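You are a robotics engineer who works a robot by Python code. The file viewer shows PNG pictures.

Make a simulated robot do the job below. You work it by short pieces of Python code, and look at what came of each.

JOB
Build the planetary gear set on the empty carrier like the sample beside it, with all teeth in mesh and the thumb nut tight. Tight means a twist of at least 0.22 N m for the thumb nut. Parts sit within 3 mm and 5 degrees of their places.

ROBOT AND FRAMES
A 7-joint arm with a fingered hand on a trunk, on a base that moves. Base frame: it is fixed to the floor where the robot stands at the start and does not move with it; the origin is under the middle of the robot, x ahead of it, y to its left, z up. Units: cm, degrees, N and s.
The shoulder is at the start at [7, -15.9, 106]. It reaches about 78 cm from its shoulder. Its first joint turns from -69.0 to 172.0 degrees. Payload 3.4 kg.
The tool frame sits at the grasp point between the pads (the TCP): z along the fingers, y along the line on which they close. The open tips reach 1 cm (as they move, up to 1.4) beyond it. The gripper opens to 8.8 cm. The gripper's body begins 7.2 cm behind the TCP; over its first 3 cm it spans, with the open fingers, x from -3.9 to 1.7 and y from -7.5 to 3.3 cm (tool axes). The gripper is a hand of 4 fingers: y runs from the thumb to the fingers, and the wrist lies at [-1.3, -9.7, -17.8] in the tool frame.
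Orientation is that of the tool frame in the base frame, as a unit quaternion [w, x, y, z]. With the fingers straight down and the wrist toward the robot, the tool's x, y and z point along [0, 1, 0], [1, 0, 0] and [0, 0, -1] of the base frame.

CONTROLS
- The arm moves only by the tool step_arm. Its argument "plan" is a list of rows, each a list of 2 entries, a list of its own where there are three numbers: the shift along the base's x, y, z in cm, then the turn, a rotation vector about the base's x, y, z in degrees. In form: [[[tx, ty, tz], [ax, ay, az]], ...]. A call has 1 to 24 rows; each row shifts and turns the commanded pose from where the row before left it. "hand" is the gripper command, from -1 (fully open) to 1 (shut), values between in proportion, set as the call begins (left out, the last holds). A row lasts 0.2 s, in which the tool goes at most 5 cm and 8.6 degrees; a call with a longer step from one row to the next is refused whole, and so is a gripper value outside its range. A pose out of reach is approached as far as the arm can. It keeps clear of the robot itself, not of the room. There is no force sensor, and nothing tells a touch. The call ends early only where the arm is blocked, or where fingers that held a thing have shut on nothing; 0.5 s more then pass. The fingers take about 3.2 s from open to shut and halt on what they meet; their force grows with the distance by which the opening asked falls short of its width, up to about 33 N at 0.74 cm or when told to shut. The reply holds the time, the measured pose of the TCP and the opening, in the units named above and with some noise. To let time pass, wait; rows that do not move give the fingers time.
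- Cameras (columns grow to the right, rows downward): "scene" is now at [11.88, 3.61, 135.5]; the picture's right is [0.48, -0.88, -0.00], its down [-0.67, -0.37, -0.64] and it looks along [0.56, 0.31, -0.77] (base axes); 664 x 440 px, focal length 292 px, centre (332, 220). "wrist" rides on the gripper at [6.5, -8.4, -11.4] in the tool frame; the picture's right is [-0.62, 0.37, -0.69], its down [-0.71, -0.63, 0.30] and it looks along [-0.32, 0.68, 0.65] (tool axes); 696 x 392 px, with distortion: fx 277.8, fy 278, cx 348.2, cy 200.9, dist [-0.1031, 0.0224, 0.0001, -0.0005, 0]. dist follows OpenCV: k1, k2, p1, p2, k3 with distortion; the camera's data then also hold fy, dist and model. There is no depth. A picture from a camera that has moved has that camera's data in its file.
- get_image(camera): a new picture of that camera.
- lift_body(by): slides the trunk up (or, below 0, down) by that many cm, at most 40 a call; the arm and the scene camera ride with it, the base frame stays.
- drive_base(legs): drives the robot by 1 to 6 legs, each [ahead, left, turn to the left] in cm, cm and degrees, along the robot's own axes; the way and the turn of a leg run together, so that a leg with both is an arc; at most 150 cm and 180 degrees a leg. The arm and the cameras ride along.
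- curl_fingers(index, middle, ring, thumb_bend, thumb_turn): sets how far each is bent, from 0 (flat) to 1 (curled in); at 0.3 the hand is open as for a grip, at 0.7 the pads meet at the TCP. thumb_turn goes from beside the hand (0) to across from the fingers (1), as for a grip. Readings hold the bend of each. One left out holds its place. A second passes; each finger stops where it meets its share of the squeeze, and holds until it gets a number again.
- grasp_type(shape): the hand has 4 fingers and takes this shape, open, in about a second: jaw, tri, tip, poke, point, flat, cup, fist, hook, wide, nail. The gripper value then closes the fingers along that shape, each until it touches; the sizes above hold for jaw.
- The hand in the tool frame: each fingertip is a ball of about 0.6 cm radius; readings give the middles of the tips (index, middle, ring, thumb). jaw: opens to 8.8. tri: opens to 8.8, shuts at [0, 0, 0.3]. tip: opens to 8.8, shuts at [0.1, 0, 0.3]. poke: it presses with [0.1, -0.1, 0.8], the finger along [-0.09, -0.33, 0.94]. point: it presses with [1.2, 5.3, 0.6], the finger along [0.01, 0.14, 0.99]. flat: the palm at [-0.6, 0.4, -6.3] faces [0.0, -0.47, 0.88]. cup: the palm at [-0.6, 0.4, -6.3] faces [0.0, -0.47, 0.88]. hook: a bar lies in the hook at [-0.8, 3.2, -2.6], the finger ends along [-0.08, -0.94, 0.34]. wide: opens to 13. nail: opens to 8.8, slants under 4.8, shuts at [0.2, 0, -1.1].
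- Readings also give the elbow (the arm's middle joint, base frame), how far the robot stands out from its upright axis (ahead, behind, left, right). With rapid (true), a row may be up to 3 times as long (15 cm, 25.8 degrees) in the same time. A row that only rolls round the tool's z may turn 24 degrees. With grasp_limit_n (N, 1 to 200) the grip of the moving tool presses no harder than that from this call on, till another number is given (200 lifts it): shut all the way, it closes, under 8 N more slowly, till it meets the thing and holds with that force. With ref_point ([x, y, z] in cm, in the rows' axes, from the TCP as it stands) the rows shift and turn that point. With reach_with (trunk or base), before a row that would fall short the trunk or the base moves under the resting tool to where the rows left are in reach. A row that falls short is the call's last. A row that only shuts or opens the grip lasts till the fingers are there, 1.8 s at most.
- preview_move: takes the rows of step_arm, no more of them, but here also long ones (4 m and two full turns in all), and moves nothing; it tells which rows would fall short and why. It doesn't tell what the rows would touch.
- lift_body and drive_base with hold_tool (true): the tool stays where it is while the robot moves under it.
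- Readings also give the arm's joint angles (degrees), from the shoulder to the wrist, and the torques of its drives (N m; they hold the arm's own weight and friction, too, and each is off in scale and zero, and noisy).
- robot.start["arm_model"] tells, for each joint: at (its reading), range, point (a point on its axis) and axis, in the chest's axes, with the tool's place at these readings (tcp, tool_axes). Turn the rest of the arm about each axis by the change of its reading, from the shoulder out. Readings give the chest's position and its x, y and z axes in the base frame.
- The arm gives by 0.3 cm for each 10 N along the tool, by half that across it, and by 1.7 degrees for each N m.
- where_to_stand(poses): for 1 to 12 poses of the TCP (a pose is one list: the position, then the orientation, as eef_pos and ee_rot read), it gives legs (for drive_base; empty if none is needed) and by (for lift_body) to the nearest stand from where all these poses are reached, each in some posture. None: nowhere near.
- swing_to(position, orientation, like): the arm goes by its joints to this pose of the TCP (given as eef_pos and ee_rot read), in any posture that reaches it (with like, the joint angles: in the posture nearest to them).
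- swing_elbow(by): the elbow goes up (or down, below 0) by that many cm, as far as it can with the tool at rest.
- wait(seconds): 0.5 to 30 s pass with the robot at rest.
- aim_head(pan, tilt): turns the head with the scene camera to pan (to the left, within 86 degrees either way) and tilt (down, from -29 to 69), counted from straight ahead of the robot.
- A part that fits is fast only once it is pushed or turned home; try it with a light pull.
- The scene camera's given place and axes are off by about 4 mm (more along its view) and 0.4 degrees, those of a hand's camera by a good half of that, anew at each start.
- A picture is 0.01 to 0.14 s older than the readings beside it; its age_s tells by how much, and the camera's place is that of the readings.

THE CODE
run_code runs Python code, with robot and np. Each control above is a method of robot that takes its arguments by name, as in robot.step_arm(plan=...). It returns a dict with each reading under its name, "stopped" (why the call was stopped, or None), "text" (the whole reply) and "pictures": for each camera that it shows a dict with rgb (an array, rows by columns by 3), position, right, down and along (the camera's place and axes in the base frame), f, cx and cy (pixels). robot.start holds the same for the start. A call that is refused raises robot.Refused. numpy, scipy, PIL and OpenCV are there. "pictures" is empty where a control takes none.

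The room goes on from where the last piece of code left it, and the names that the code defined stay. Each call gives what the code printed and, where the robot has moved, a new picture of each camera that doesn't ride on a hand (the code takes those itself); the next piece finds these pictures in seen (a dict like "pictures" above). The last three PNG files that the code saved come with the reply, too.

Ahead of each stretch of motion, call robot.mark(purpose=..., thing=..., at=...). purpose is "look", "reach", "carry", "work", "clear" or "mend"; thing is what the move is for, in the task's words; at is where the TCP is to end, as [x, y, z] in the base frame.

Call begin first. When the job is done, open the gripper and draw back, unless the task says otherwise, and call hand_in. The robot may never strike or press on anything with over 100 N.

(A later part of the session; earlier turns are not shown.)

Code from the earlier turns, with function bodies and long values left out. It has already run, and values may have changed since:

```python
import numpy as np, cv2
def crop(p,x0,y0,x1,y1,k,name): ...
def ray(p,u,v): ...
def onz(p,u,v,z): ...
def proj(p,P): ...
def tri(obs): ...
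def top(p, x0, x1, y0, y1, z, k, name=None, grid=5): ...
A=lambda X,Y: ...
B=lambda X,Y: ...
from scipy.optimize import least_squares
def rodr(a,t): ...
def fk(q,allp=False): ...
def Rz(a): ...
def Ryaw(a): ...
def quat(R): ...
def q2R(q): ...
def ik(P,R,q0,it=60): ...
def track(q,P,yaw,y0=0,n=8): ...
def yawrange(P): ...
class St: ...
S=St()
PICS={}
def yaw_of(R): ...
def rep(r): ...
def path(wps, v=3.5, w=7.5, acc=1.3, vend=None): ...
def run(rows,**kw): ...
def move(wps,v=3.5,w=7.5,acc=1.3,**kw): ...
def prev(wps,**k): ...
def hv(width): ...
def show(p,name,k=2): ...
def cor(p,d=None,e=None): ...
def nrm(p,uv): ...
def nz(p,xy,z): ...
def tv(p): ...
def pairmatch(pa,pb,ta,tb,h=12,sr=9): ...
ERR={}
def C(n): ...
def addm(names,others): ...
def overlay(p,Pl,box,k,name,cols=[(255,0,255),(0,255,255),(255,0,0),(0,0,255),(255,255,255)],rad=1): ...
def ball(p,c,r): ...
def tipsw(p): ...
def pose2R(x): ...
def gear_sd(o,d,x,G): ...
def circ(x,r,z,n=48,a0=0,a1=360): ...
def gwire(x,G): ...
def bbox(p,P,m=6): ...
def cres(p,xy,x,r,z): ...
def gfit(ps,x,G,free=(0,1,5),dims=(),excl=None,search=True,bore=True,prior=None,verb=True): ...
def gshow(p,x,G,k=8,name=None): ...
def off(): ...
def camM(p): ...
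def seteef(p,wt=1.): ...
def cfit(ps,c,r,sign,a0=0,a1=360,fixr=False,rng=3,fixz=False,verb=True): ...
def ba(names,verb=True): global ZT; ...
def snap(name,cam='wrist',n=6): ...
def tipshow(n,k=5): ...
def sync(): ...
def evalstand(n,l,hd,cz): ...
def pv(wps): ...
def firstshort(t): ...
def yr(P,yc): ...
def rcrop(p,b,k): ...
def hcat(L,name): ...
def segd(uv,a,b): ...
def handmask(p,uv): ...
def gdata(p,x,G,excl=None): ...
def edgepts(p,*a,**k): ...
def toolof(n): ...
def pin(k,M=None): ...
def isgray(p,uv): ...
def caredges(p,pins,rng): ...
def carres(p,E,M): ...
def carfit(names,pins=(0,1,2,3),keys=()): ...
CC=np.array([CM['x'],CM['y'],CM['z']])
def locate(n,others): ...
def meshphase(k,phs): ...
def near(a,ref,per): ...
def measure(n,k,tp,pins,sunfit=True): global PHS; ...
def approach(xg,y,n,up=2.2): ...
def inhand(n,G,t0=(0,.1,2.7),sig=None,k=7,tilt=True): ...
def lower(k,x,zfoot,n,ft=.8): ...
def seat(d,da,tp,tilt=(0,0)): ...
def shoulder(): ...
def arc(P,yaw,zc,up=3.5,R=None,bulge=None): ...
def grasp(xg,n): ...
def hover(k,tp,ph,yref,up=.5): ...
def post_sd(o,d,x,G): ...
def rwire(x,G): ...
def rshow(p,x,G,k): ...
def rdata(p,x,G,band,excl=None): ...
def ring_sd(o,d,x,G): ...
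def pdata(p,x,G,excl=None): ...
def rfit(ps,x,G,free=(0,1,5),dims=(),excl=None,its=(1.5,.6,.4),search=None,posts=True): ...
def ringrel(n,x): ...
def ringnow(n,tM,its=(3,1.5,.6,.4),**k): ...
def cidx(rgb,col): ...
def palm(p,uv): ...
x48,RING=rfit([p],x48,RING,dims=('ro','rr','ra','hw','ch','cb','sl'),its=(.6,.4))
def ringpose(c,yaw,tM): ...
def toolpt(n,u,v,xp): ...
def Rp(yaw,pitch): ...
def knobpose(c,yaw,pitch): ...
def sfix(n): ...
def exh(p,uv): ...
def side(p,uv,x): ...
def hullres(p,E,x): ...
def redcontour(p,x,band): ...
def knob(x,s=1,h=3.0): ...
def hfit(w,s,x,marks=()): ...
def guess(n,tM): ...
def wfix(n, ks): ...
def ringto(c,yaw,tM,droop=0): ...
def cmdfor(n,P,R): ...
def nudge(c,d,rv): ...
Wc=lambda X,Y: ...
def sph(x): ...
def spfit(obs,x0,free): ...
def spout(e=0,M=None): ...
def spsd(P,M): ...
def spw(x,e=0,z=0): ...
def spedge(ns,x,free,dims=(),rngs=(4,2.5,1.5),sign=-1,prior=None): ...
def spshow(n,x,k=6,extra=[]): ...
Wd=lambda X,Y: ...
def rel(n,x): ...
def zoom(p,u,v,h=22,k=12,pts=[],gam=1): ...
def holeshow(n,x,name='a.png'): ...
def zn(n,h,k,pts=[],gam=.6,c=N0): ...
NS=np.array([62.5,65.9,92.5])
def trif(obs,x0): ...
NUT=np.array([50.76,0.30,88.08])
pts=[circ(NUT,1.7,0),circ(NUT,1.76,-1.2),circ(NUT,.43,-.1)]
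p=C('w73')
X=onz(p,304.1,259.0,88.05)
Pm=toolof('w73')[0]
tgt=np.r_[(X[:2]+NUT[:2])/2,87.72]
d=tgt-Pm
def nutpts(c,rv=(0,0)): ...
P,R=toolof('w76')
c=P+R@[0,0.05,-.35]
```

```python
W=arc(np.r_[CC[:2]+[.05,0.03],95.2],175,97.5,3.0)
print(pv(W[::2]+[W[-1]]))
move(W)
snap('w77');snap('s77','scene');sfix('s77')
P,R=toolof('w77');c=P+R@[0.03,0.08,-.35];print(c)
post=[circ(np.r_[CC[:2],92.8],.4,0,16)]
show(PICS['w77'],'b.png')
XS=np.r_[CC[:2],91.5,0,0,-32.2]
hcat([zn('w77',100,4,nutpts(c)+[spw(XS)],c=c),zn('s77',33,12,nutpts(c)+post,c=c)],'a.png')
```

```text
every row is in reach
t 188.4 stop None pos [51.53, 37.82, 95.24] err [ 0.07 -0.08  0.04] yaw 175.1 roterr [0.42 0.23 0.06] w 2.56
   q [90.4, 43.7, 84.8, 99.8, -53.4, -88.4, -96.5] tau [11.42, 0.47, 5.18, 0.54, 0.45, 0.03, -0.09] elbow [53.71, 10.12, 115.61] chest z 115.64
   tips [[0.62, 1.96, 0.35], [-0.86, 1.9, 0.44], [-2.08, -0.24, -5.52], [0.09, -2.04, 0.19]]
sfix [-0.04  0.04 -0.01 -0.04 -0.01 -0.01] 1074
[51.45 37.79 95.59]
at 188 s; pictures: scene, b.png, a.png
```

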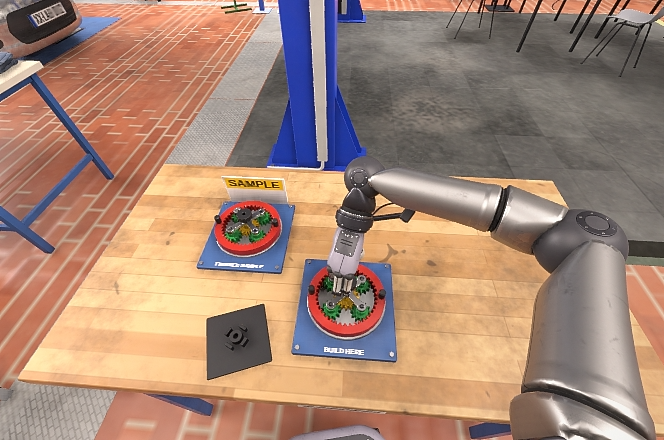

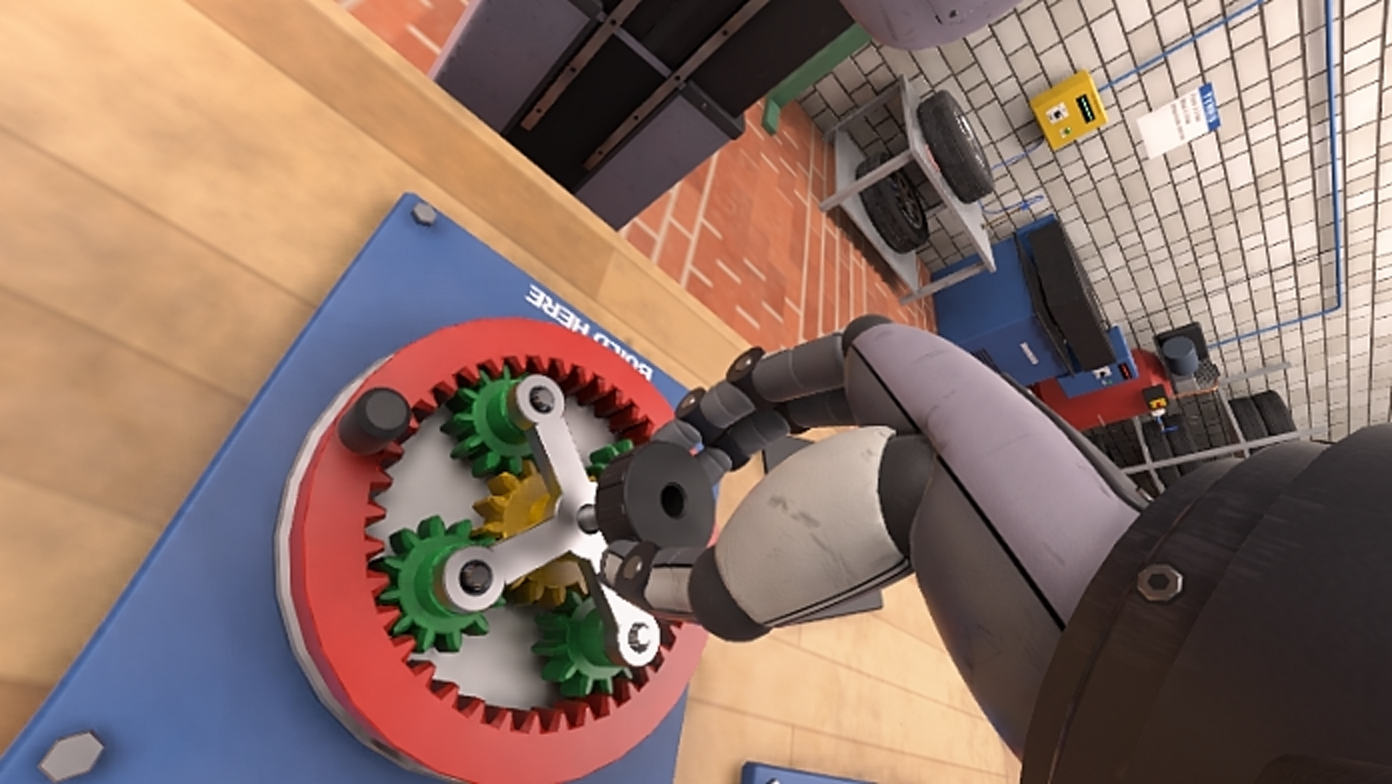

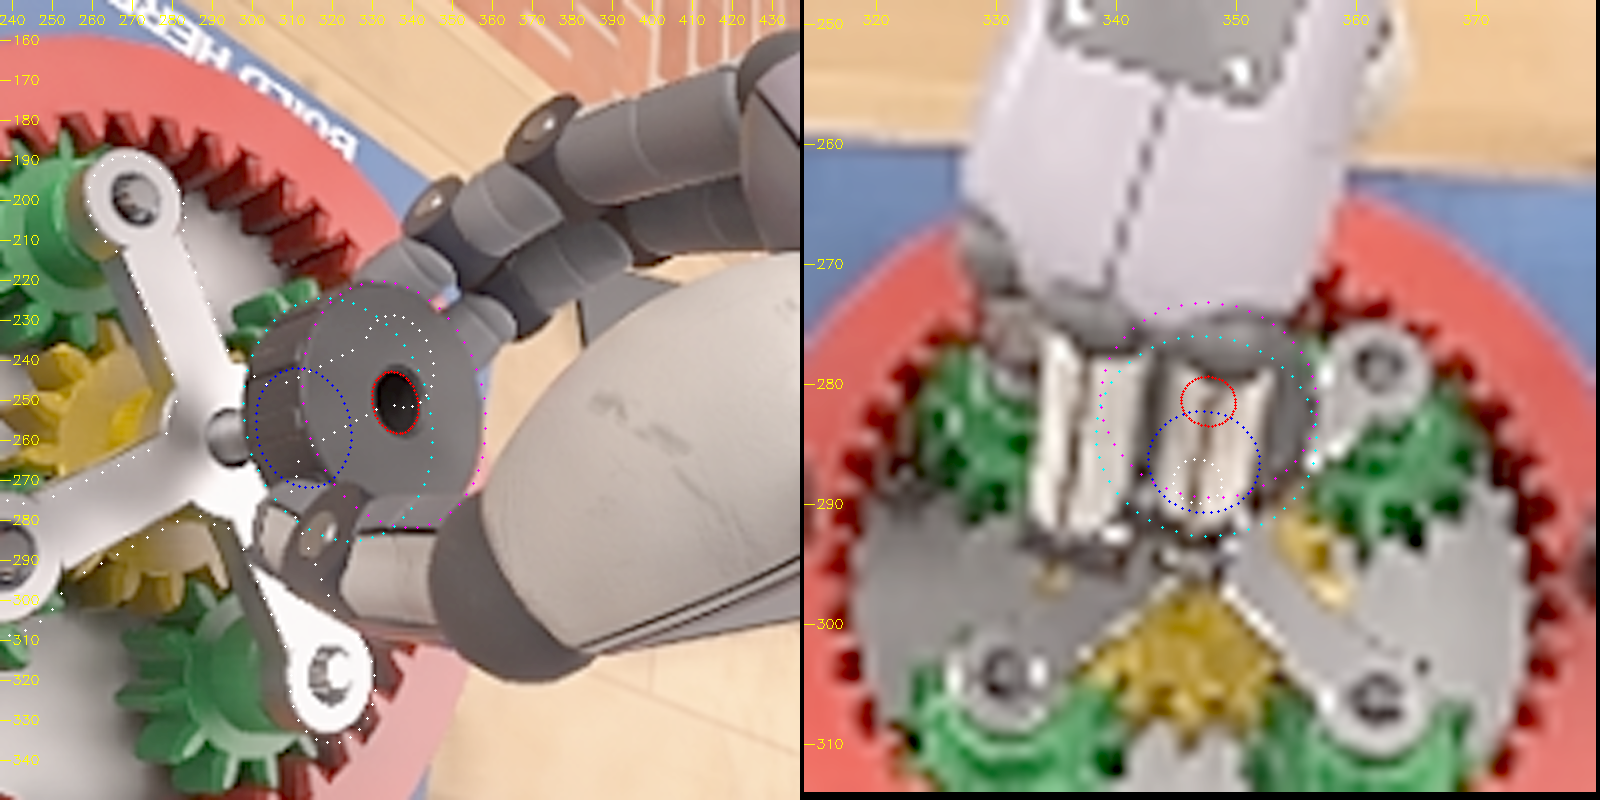

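```python
p=C('w77');H=sph(XS);uv=proj(p,H);print(uv)
pts_=[np.vstack([circ(np.r_[h,XS[3:]],.51,0,24) for h in H]),spw(XS),np.vstack([circ(np.r_[pin(k)[:2],91.63],.25,0,12) for k in range(4)])]
hcat([zoom(p,*uv[i],h=18,pts=pts_,k=11) for i in (0,2,3,4)],'a.png')
e=wfix('w77',(0,2,3))
print(RING)
```

```text
[[295.81 262.01]
 [336.99 240.32]
 [320.59 321.24]
 [238.54 291.86]
 [271.54 202.01]]
wfix [ 0.37 -0.03  0.88]
{'N': 40, 'ro': np.float64(7.793382724782535), 'rr': np.float64(6.37126885449745), 'ra': np.float64(5.695903892922664), 'hw': np.float64(0.3104368119932562), 'H': np.float64(2.112522422979413), 'rk': np.float64(7.022035110938736), 'pr': 0.65, 'ph': np.float64(1.9432700976229902), 'dph': np.float64(-0.03381122209389496), 'ch': np.float64(0.21511734114795095), 'cb': np.float64(0.7114407915044997), 'sl': np.float64(0.6901621080429035)}
at 188 s; pictures: a.png
```

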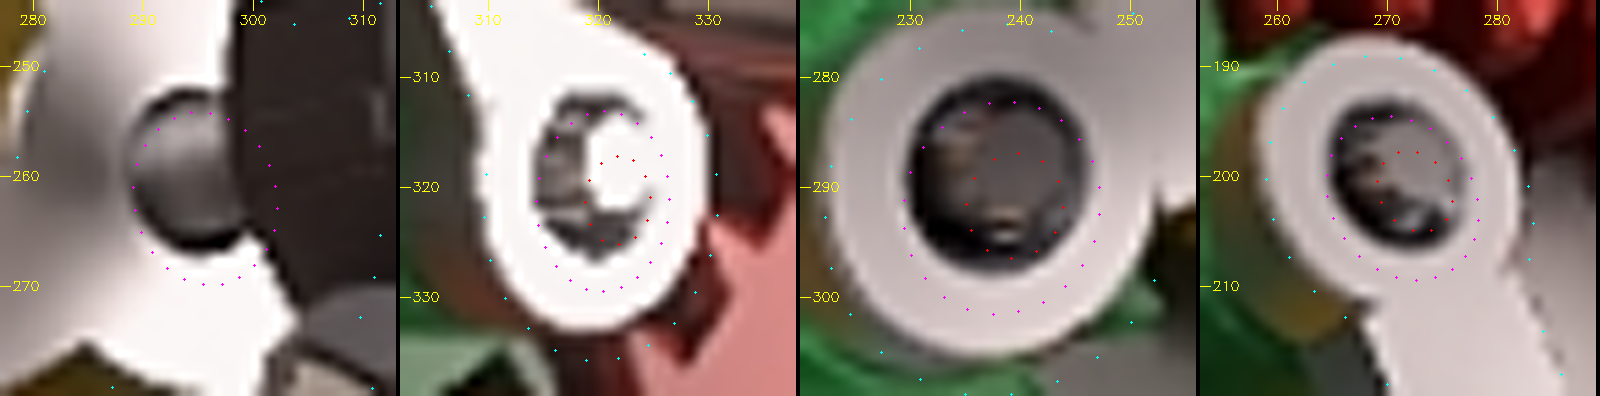

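```python
def regpts(n,X,uv,sig=.15):
    o=least_squares(lambda e:np.r_[(proj(cor(PICS[n],None,np.r_[e,0,0,0]),np.array(X))-uv).ravel()/.4,e/sig],np.zeros(3));print('reg',o.x,'res',o.fun[:-3]*.4);return o.x
e1=regpts('w77',H[[0,2,3,4]],np.array([(295.0,259.6),(319.9,319.0),(238.1,288.9),(271.0,199.8)]),.5)
e2=regpts('w77',H[[2,3,4]]+[0,0,.17],np.array([(322.0,317.6),(239.6,287.0),(273.0,198.3)]),.5)
print(S.P,S.r['eef_pos'],PICS['w77']['orig'][0],PICS['w77']['position'])
r=robot.get_image(camera='wrist');print({k:v for k,v in r.items() if k!='pictures'})
v=cfit([C('w77')],c,1.7,1,rng=3,fixr=True)
hcat([zn('w77',45,9,nutpts(c),c=c,gam=.5)],'a.png')
```

```text
reg [0.12 0.11 0.02] res [ 0.18  0.07 -0.01 -0.19 -0.15  0.08  0.01  0.02]
reg [0.2  0.12 0.03] res [-0.15 -0.1   0.29  0.29 -0.2  -0.25]
[51.46 37.9  95.2 ] [51.53, 37.82, 95.24] [ 59.42  30.63 106.61] [ 59.36  30.56 106.54]
{'stopped': None, 'text': 'taken', 'taken': ''}
circle [51.43 37.8  95.54  1.7 ] [34] med 0.14
at 188 s; pictures: a.png
```

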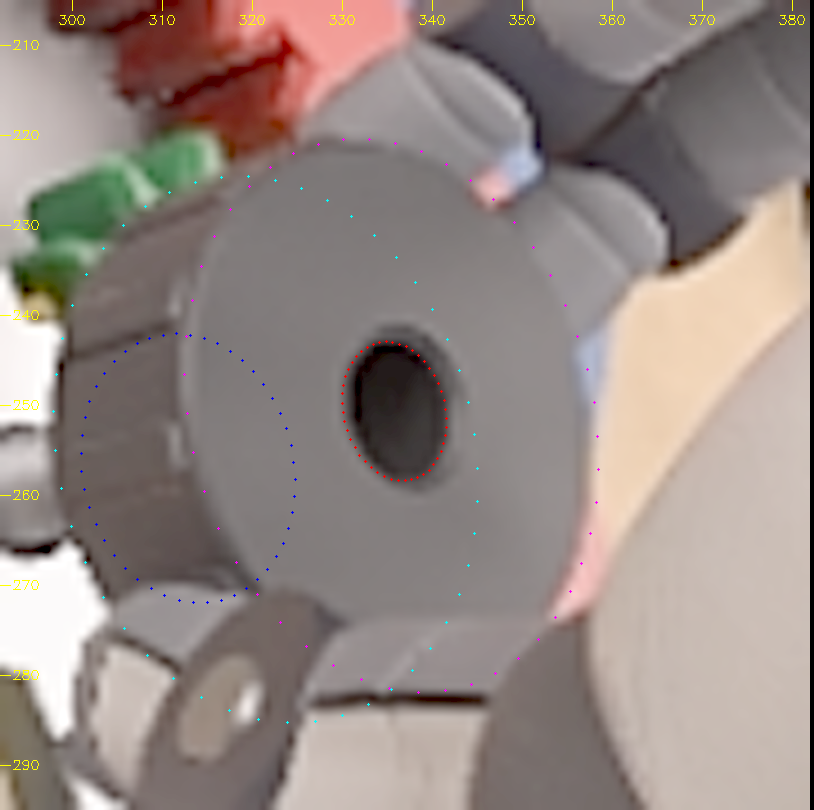

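```python
ERR['w77']=np.r_[(e1+e2)/2,0,0,0]
P=S.P+[-.18,-.045,0]
move([(P-[0,0,.35],None),(P-[0,0,1.0],None)],v=.3,acc=.3)
snap('w78');snap('s78','scene');sfix('s78')
def look(n,name='a.png'):
    P,R=toolof(n);c=P+R@[0.03,0.09,-.33];p=C(n);H=sph(XS);uv=proj(p,H);print(uv.round(1).tolist())
    pts_=[np.vstack([circ(np.r_[h,XS[3:]],.51,0,24) for h in H]),spw(XS)]
    hcat([zn(n,45,9,nutpts(c),c=c,gam=.6),zoom(p,290,260,h=90,k=4,pts=pts_)],name)
look('w78')
```

```text
t 189.9 stop None pos [51.35, 37.73, 94.33] err [ 0.07 -0.12  0.13] yaw 175.1 roterr [0.42 0.23 0.06] w 2.61
   q [85.2, 44.2, 89.1, 100.3, -57.0, -89.2, -95.5] tau [10.91, 0.82, 5.21, 0.76, 0.48, -0.08, -0.12] elbow [53.58, 9.6, 114.27] chest z 116.23
   tips [[0.64, 1.96, 0.34], [-0.81, 1.84, 0.29], [-2.08, -0.24, -5.52], [0.09, -2.04, 0.19]]
sfix [-0.02  0.03 -0.01 -0.03  0.   -0.  ] 1054
[[303.9, 263.0], [345.3, 240.4], [329.6, 324.4], [245.5, 294.5], [278.6, 200.6]]
at 190 s; pictures: scene, a.png
```

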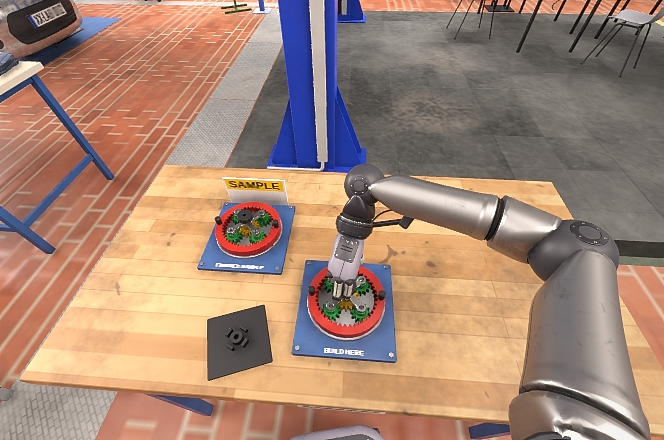

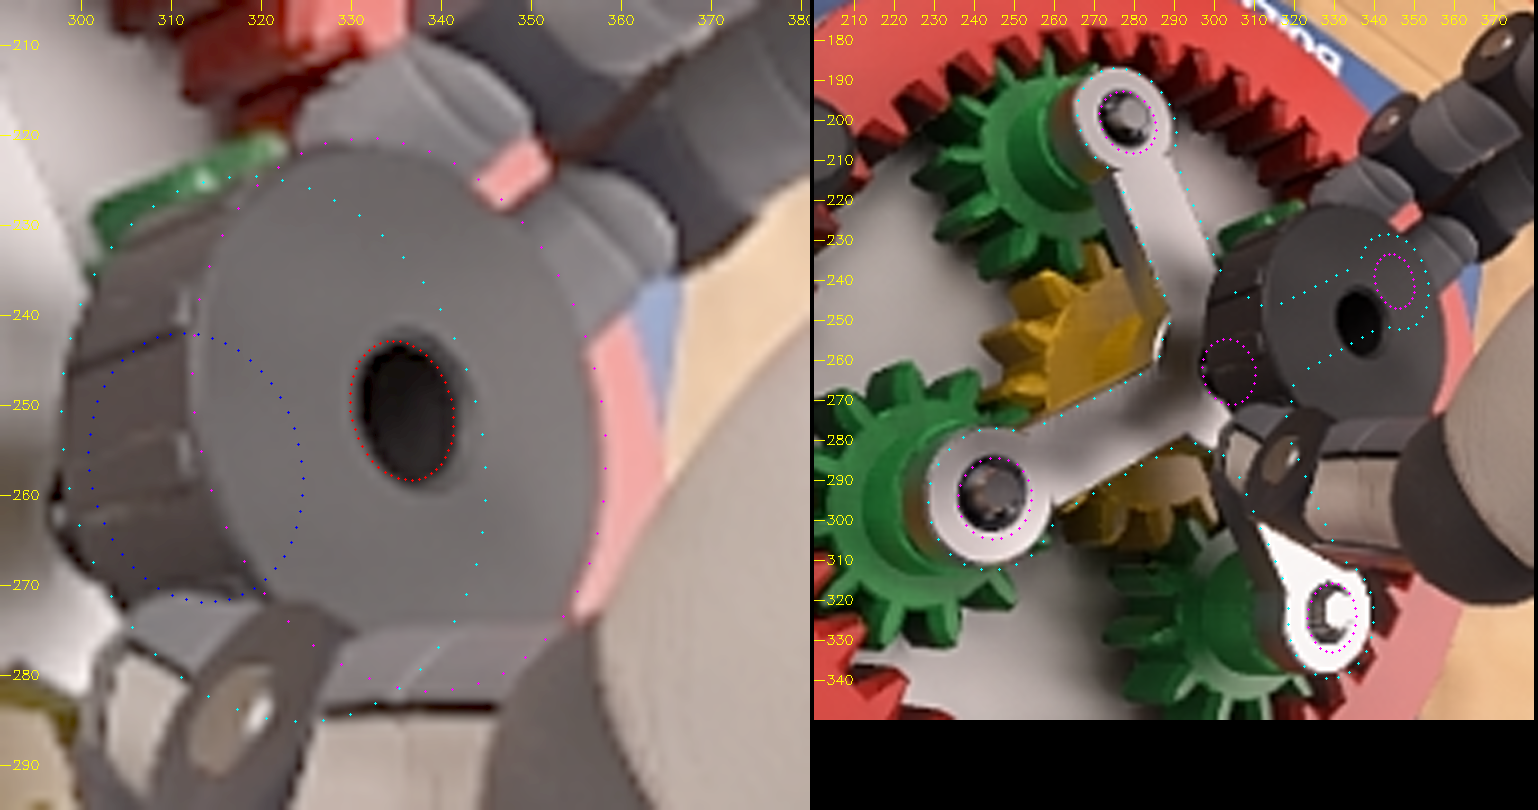

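```python
def holec(p,X,r=.44):
    # centre of a dark hole in a bright boss
    e=edgepts(p,circ(X,r,0,40),circ(X,r+.1,0,40),1,rng=3.5)
    return nrm(p,e)
def spreg(n,idx=None,verb=True):
    e=np.zeros(3);H=sph(XS)
    for it in range(3):
        p=cor(PICS[n],None,np.r_[e,0,0,0]);P,R=toolof(n)
        if idx is None:
            ii=[i for i in (1,2,3,4) if not handmask(p,proj(p,circ(H[i],.5,0,12))).any() and np.linalg.norm(proj(p,H[i][None])[0]-[330,252])>40]
        else: ii=idx
        E=[holec(p,H[i]-[0,0,.03]) for i in ii]
        def res(v):
            q=cor(PICS[n],None,np.r_[v[:3],0,0,0])
            return np.concatenate([cres(q,ee,np.r_[H[i]-[0,0,.03],0,0,0],v[3+j],0)/.03 for j,(i,ee) in enumerate(zip(ii,E)) if len(ee)]+[v[:3]/.1,(v[3:]-.45)/.05])
        o=least_squares(res,np.r_[e,[.45]*len(ii)],loss='soft_l1');e=o.x[:3]
    if verb:print('spreg',n,ii,o.x,[len(x) for x in E])
    return e
for n in('w77','w78'):
    e=spreg(n);ERR[n]=np.r_[e,0,0,0];P,R=toolof(n);print('TCP',P,'cmd',PICS[n]['cmd'][0])
    v=cfit([C(n)],P+R@[0.03,0.09,-.28],.45,1,rng=3,fixz=True);print(R.T@(v[:3]-P))
def ringreg(n):
    x,_=rfit([cor(PICS[n],None,None)],np.r_[CC,0,0,103],RING,free=(0,1,2,5));return x
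for n in('w69','w70','w71','w72','w77','w78'):
    x=ringreg(n);print(n,CC-x[:3],ERR.get(n),'TCP-cmd',np.array(PICS[n]['r']['eef_pos'])+CC-x[:3]-PICS[n]['cmd'][0])
```

```text
spreg w77 [2, 3, 4] [0.13 0.1  0.01 0.48 0.48 0.48] [36, 40, 40]
TCP [51.66 37.92 95.25] cmd [51.46 37.9  95.2 ]
circle [51.52 37.92 95.53  0.49] [60] med 0.52
[ 0.    0.14 -0.28]
spreg w78 [2, 3, 4] [0.05 0.05 0.01 0.48 0.48 0.48] [35, 40, 40]
TCP [51.4  37.78 94.34] cmd [51.28 37.85 94.2 ]
circle [51.32 37.78 94.62  0.44] [60] med 0.22
[ 0.01  0.07 -0.28]
ring [ 51.33  37.8   88.06   0.     0.   102.91] {} rms 0.293
w69 [ 0.08  0.06 -0.2 ] [ 0.01 -0.05 -0.04  0.    0.    0.  ] TCP-cmd [ 0.1   0.08 -0.09]
ring [ 51.26  37.92  88.03   0.     0.   102.85] {} rms 0.278
w70 [ 0.15 -0.06 -0.17] [ 0.1  -0.12 -0.1   0.    0.    0.  ] TCP-cmd [0.12 0.06 0.01]
ring [ 51.26  37.75  88.01   0.     0.   102.98] {} rms 0.269
w71 [ 0.15  0.12 -0.15] [0.07 0.04 0.17 0.   0.   0.  ] TCP-cmd [ 0.1   0.07 -0.02]
ring [ 51.35  37.75  87.94   0.     0.   102.95] {} rms 0.270
w72 [ 0.06  0.12 -0.09] None TCP-cmd [0.11 0.08 0.05]
ring [ 51.44  37.7   88.     0.     0.   102.77] {} rms 0.269
w77 [-0.03  0.17 -0.14] [0.13 0.1  0.01 0.   0.   0.  ] TCP-cmd [ 0.04  0.09 -0.1 ]
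ring [ 51.52  37.74  87.97   0.     0.   102.78] {} rms 0.271
w78 [-0.11  0.12 -0.12] [0.05 0.05 0.01 0.   0.   0.  ] TCP-cmd [-0.04  0.    0.01]
at 190 s; pictures: none, as the robot has not moved
```

```python
move([(S.P+[0.04,0.04,-.3],None)],v=.2,acc=.2)
def meas(n):
    snap(n);e=spreg(n);ERR[n]=np.r_[e,0,0,0];P,R=toolof(n)
    v=cfit([C(n)],P+R@[0.01,0.07,-.3],.45,1,rng=4,fixz=True,verb=False);uv=proj(C(n),v[None,:3])[0]
    # height of the nut if it is on the post's axis
    o=C(n)['position'];d=v[:3]-o;t=(CC[:2]-o[:2])@d[:2]/(d[:2]@d[:2]);X=o+t*d
    print(n,'TCP',P,'TCP-cmd',P-S.P,'hole px',uv,'in tool',R.T@(v[:3]-P),'on axis',X)
    return X
meas('w79');look('w79')
```

```text
t 190.9 stop None pos [51.37, 37.96, 93.98] err [0.05 0.07 0.08] yaw 175.1 roterr [0.42 0.23 0.06] w 2.59
   q [85.0, 43.9, 88.8, 100.0, -57.2, -88.9, -95.7] tau [10.46, 0.61, 4.99, 0.86, 0.36, 0.07, -0.19] elbow [53.8, 9.72, 114.23] chest z 116.23
   tips [[0.64, 1.96, 0.34], [-0.81, 1.84, 0.29], [-2.08, -0.24, -5.52], [0.09, -2.04, 0.19]]
spreg w79 [2, 3, 4] [ 0.05 -0.09  0.06  0.48  0.48  0.48] [35, 40, 40]
w79 TCP [51.42 37.87 94.04] TCP-cmd [ 0.11 -0.02  0.14] hole px [336.46 250.93] in tool [ 0.02  0.05 -0.3 ] on axis [51.38 37.84 94.36]
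[[305.6, 260.0], [347.1, 237.6], [331.6, 322.2], [246.6, 291.4], [280.0, 196.9]]
at 191 s; pictures: scene, a.png
```

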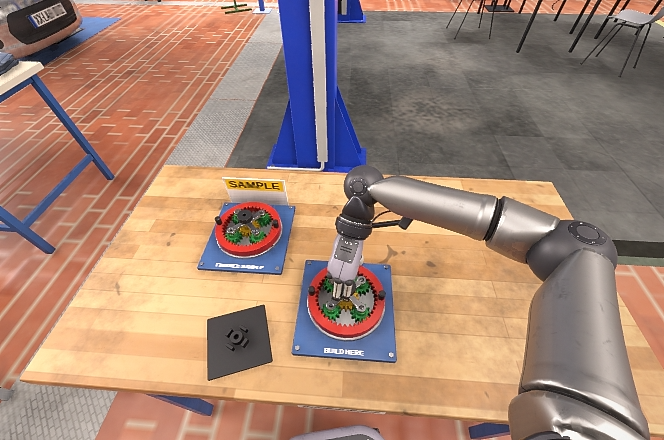

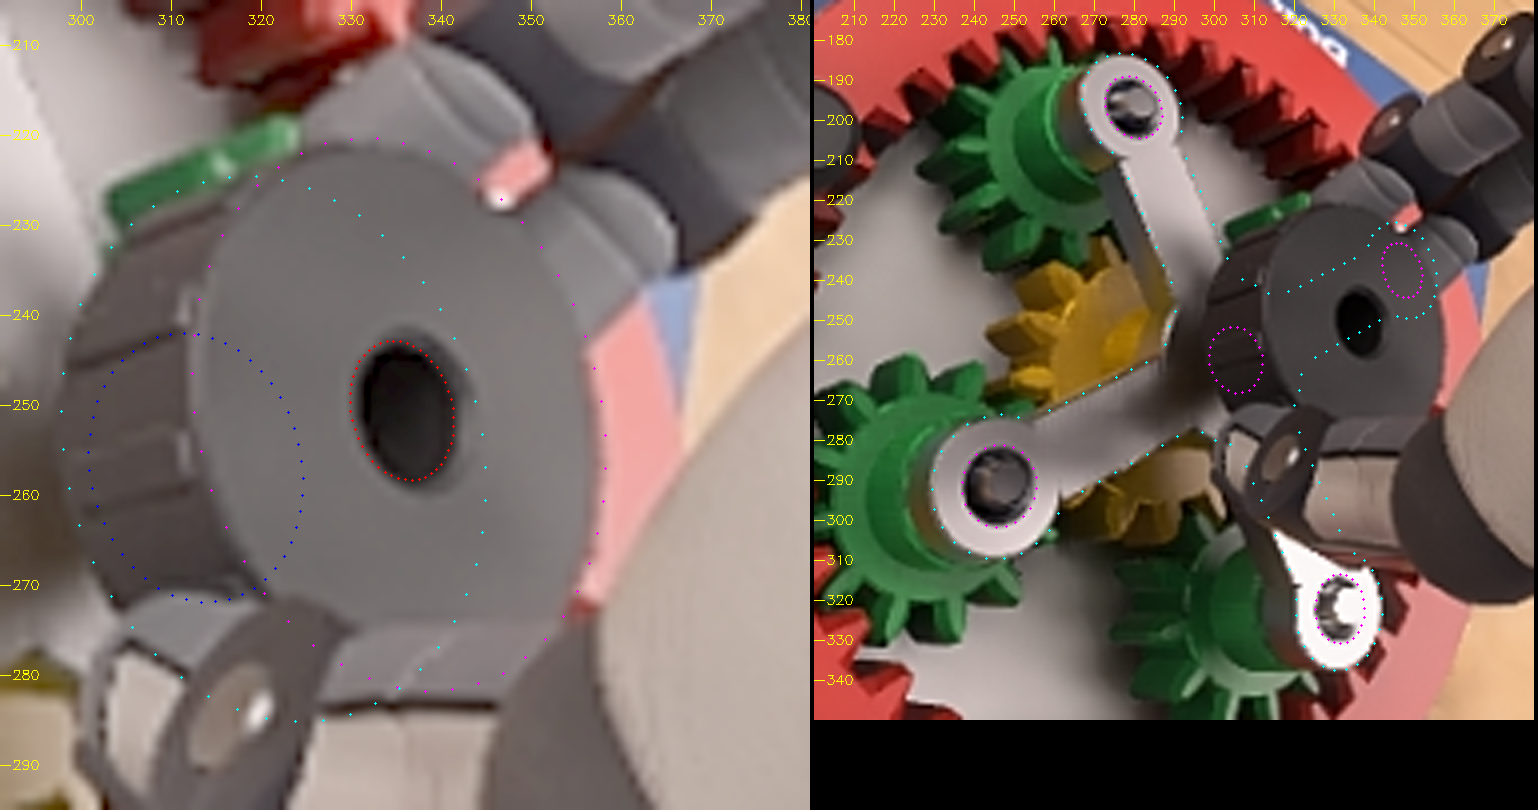

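```python
move([(S.P+[0.02,0.0,-.42],None)],v=.2,acc=.2)
meas('w80');look('w80')
```

```text
t 191.6 stop None pos [51.31, 37.86, 93.82] err [-0.03 -0.03  0.34] yaw 175.1 roterr [0.42 0.23 0.06] w 2.61
   q [84.8, 43.8, 88.6, 99.8, -57.4, -88.7, -96.1] tau [9.42, 0.48, 3.9, 0.74, 0.1, 0.18, -0.2] elbow [53.8, 9.72, 114.23] chest z 116.24
   tips [[0.64, 1.96, 0.34], [-0.81, 1.84, 0.29], [-2.08, -0.24, -5.52], [0.09, -2.04, 0.19]]
spreg w80 [2, 3, 4] [ 0.15  0.01 -0.03  0.47  0.48  0.48] [40, 40, 40]
w80 TCP [51.46 37.87 93.79] TCP-cmd [ 0.12 -0.03  0.31] hole px [337.26 249.69] in tool [ 0.01  0.15 -0.3 ] on axis [51.36 37.81 94.17]
[[308.3, 258.9], [349.7, 236.5], [334.5, 321.7], [249.2, 290.5], [282.5, 195.3]]
at 192 s; pictures: scene, a.png
```

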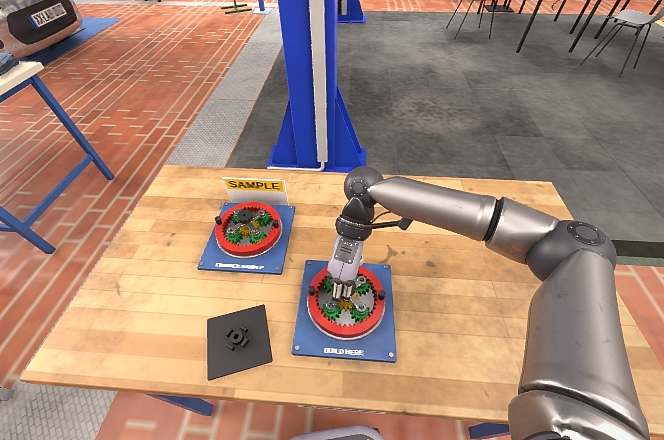

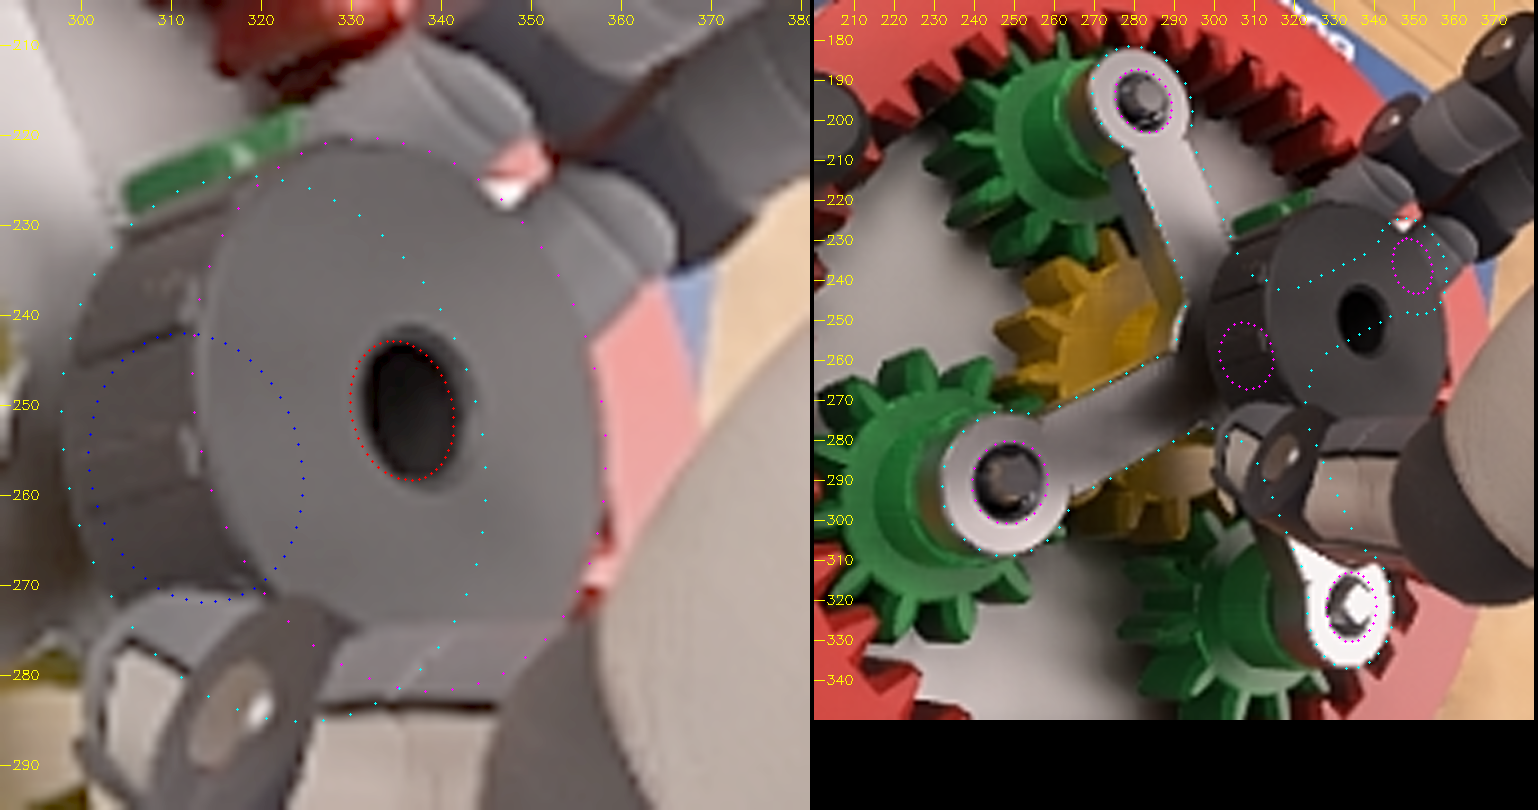

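```python
def rollrows(dyaw,w=12,acc=4,d=(0,0,0)):
    n=1
    while True:
        k=np.arange(n);sp=np.minimum(w,acc*np.minimum(k+1,n-k))
        if sp.sum()>=abs(dyaw):break
        n+=1
    sp=sp*abs(dyaw)/sp.sum();slow=sp<=8.5
    return [[(np.array(d,float)*s/slow.sum()).tolist(),[0,0,float(np.sign(dyaw)*a)]] for a,s in zip(sp,slow)]
robot.mark(purpose='work',thing='thumb nut: screw it down clockwise',at=[51.41,37.87,93.6])
rows=rollrows(-180);print(len(rows),robot.preview_move(plan=rows)['text'][:100])
run(rows)
X=meas('w81');look('w81');snap('s81','scene');sfix('s81')
```

```text
17 every row is in reach
fingertips at the last pose, as now bent (base frame): [[53.3, 38.4, 93.3], [5
t 195.6 stop None pos [51.23, 37.77, 93.72] err [-0.11 -0.12  0.24] yaw -4.8 roterr [-0.25 -0.07  0.22] w 2.61
   q [86.8, 41.2, 81.5, 136.7, -130.0, -106.1, 122.7] tau [9.06, 0.06, 3.89, 0.0, -0.35, -0.13, -0.05] elbow [53.93, 11.15, 114.95] chest z 116.52
   tips [[0.64, 1.96, 0.34], [-0.73, 1.87, 0.29], [-2.08, -0.24, -5.52], [0.09, -2.04, 0.19]]
spreg w81 [1, 2, 4] [ 0.14  0.03 -0.04  0.42  0.44  0.45] [39, 40, 40]
w81 TCP [51.37 37.8  93.68] TCP-cmd [ 0.03 -0.09  0.2 ] hole px [336.93 251.02] in tool [-0.01  0.07 -0.3 ] on axis [51.38 37.84 94.06]
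[[308.7, 258.0], [249.0, 289.5], [282.9, 194.0], [350.5, 235.8], [335.0, 321.3]]
sfix [-0.02  0.02  0.   -0.03  0.01 -0.01] 976
at 196 s; pictures: scene, a.png
```

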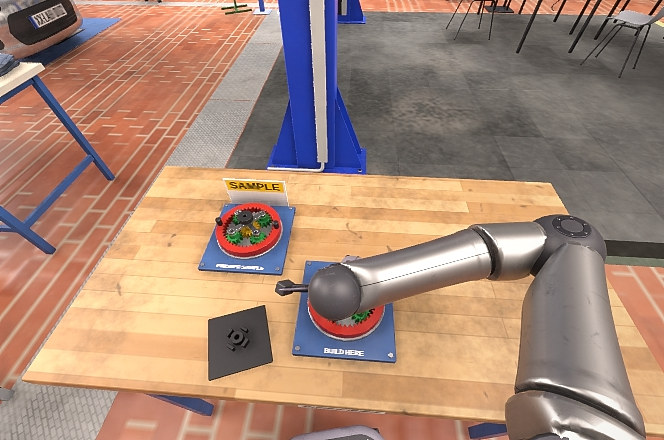

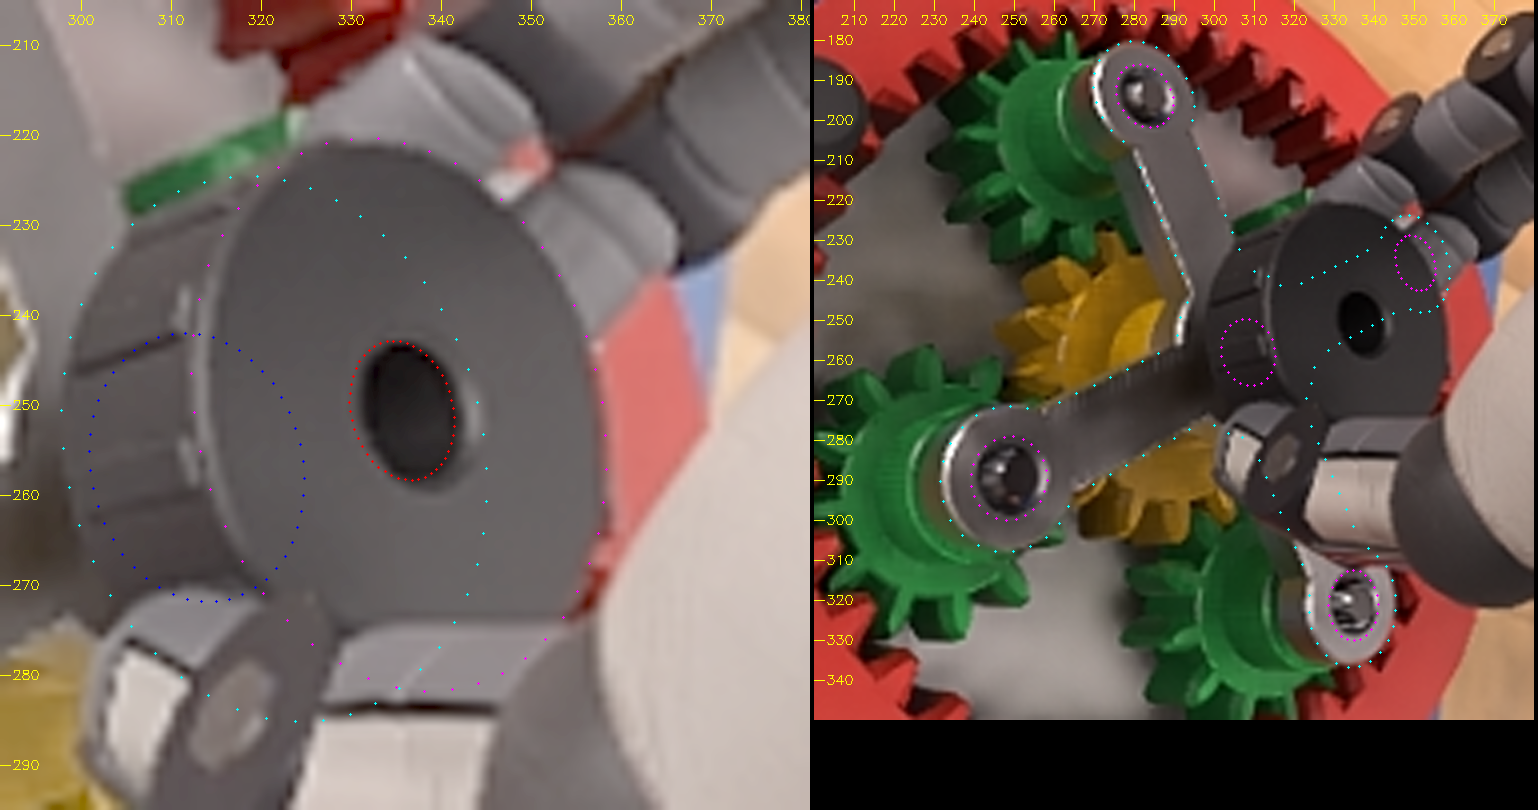

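```python
ZR=[[0,0,0],[0,0,0]]
rows=[ZR]+rollrows(195,16,5.5,d=(0.0,0.02,0.0))
print(robot.preview_move(plan=rows)['text'][:60])
run(rows,hand=hv(4.8))
X=meas('w82');look('w82')
```

```text
every row is in reach
fingertips at the last pose, as now be
t 200.4 stop None pos [51.37, 37.89, 93.65] err [ 0.03 -0.02  0.17] yaw -169.9 roterr [0.15 0.18 0.14] w 4.75
   q [93.4, 37.8, 76.8, 96.5, -53.4, -90.9, -110.3] tau [11.05, -0.61, 4.72, 0.33, 0.33, -0.06, -0.08] elbow [54.24, 12.74, 116.93] chest z 116.29
   tips [[0.73, 2.89, 0.34], [-0.63, 3.0, 0.23], [-2.13, -0.63, -4.64], [-0.06, -3.16, 0.2]]
spreg w82 [2, 3, 4] [ 0.14  0.04 -0.07  0.45  0.48  0.48] [37, 40, 40]
w82 TCP [51.51 37.93 93.58] TCP-cmd [0.17 0.02 0.1 ] hole px [338.62 248.64] in tool [-0.03  0.27 -0.3 ] on axis [51.39 37.83 94.07]
[[310.4, 257.2], [356.5, 249.7], [324.0, 328.3], [245.3, 267.4], [298.5, 191.7]]
at 200 s; pictures: scene, a.png
```

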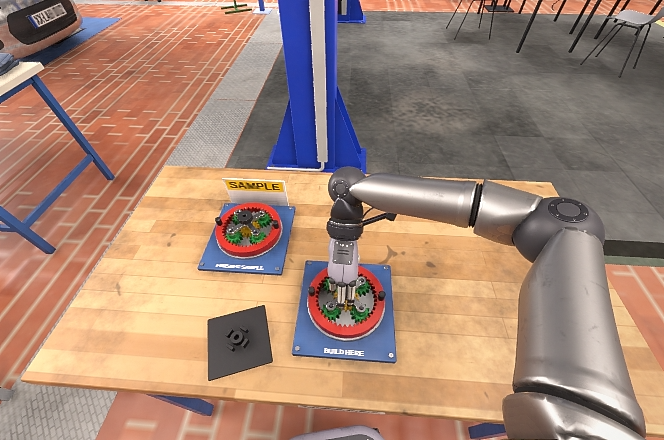

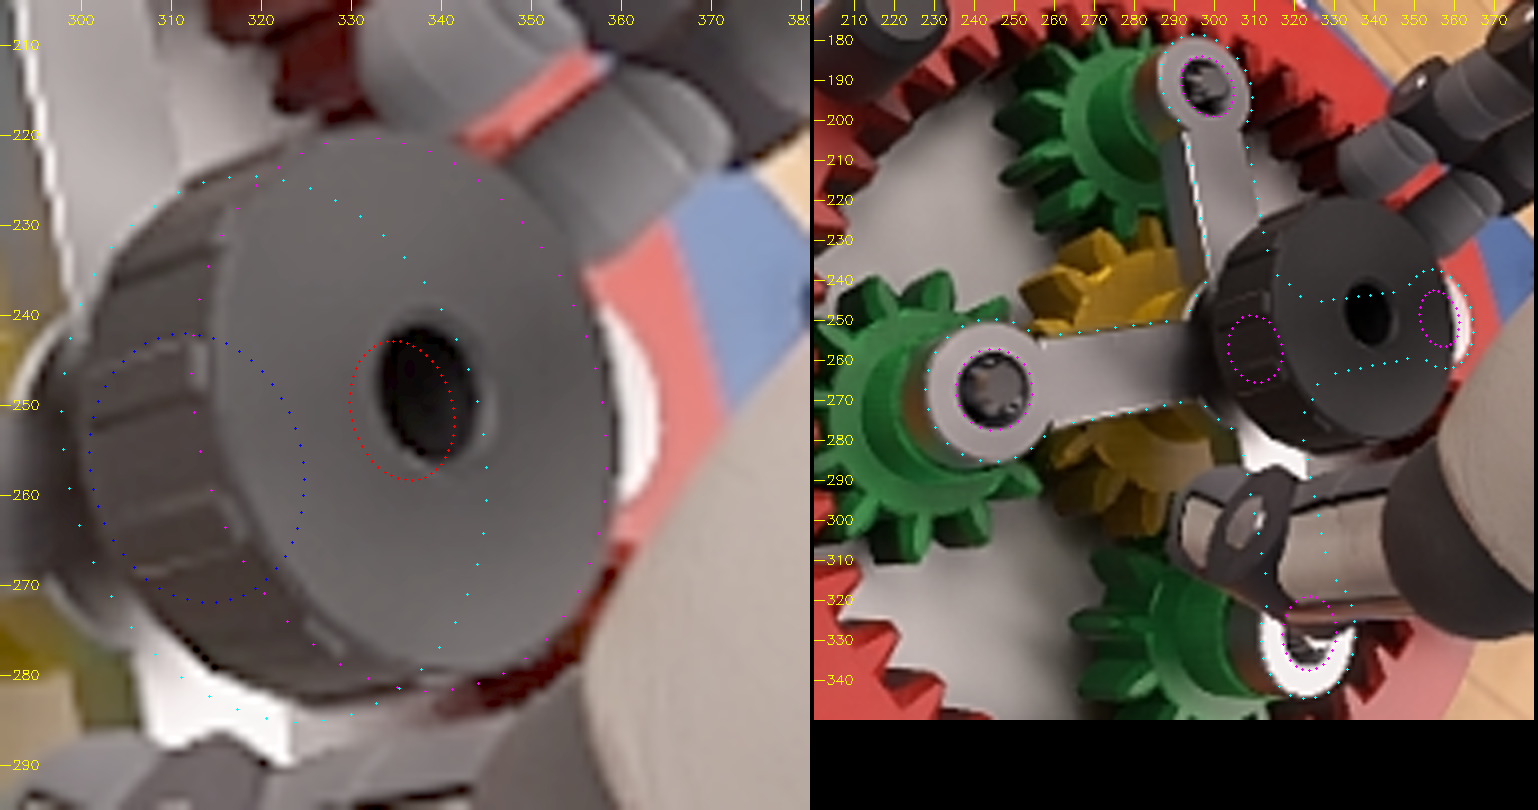

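```python
run([ZR],hand=hv(2.3),grasp_limit_n=14)
X=meas('w83')
run(rollrows(-195,12,4,d=(0.0,0.0,-0.1)))
X=meas('w84')
def two(a,b,name='a.png'):
    hcat([zoom(C(n),330,252,h=45,k=9,gam=.6) for n in(a,b)],name)
two('w83','w84')
```

```text
t 201.8 stop None pos [51.38, 37.9, 93.61] err [ 0.04 -0.01  0.13] yaw -170.0 roterr [ 0.15  0.18 -0.02] w 2.92
   q [93.4, 37.8, 76.8, 96.5, -53.4, -90.8, -110.2] tau [11.29, 0.15, 4.88, 0.25, 0.52, -0.15, -0.17] elbow [54.24, 12.74, 116.93] chest z 116.29
   tips [[0.68, 1.97, 0.31], [-0.7, 1.97, 0.34], [-2.06, -0.64, -5.24], [0.01, -1.94, 0.2]]
spreg w83 [2, 3, 4] [ 0.13  0.05 -0.07  0.47  0.48  0.48] [37, 40, 40]
w83 TCP [51.51 37.95 93.54] TCP-cmd [0.18 0.04 0.06] hole px [338.97 248.33] in tool [-0.04  0.31 -0.3 ] on axis [51.4  37.84 94.05]
t 206.2 stop None pos [51.34, 37.84, 93.47] err [ 0.   -0.07  0.09] yaw -4.6 roterr [0.17 0.15 0.38] w 2.75
   q [92.0, 40.2, 75.3, 136.6, -128.3, -102.1, 126.1] tau [9.73, -0.69, 5.51, 0.03, -0.86, -0.08, 0.02] elbow [54.19, 11.68, 116.79] chest z 116.99
   tips [[0.69, 2.08, 0.29], [-0.7, 1.97, 0.34], [-2.05, -0.39, -5.5], [0.01, -1.94, 0.2]]
spreg w84 [1, 2, 4] [-0.03 -0.05 -0.02  0.42  0.45  0.45] [40, 40, 40]
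w84 TCP [51.31 37.79 93.45] TCP-cmd [-0.03 -0.12  0.07] hole px [338.89 249.35] in tool [-0.07  0.25 -0.3 ] on axis [51.39 37.85 93.97]
at 206 s; pictures: scene, a.png
```

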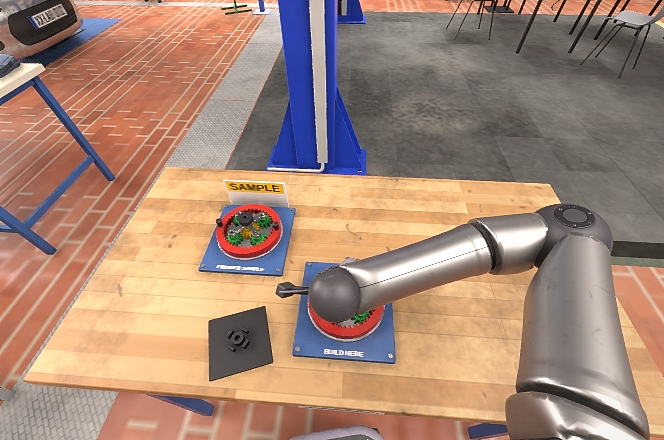

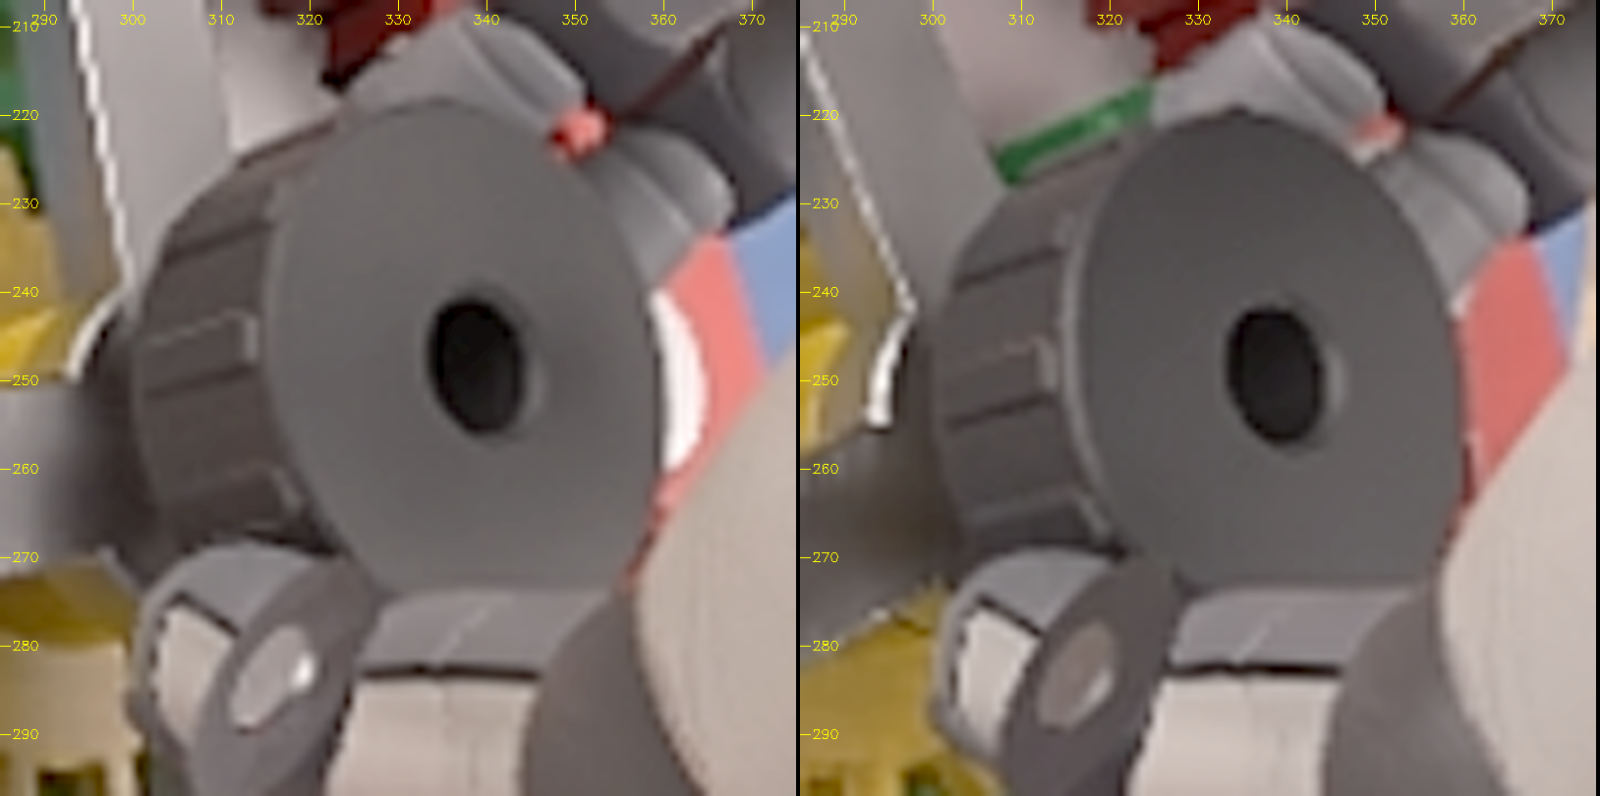

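```python
NS=trif({'w28':(355.9,31.6),'w10':(356.2,67.9),'w19':(369.3,28.2),'s69':(244.2,214.8)},NS)
XS2=np.r_[NS[:2],91.5,0,0,-32.2]
pp=nutpts(NS)+[spw(XS2)]
def zc(n,box,k,pts): return overlay(C(n),pts,box,k,None)
hcat([zc('w28',(270,0,400,130),7,pp),zn('w10',36,9,pp,c=NS-[0,0,1.5],gam=.8)],'a.png')
hcat([zn('w58',20,14,pp,c=NS-[0,0,1]),zn('w73',20,14,pp,c=NS-[0,0,1]),zn('w76',20,14,pp,c=NS-[0,0,1])],'b.png')
```

```text
[62.43 66.03 93.8 ] [-0.63 -0.02  0.24  0.    0.53  0.13 -0.34 -0.56]
at 206 s; pictures: a.png, b.png
```

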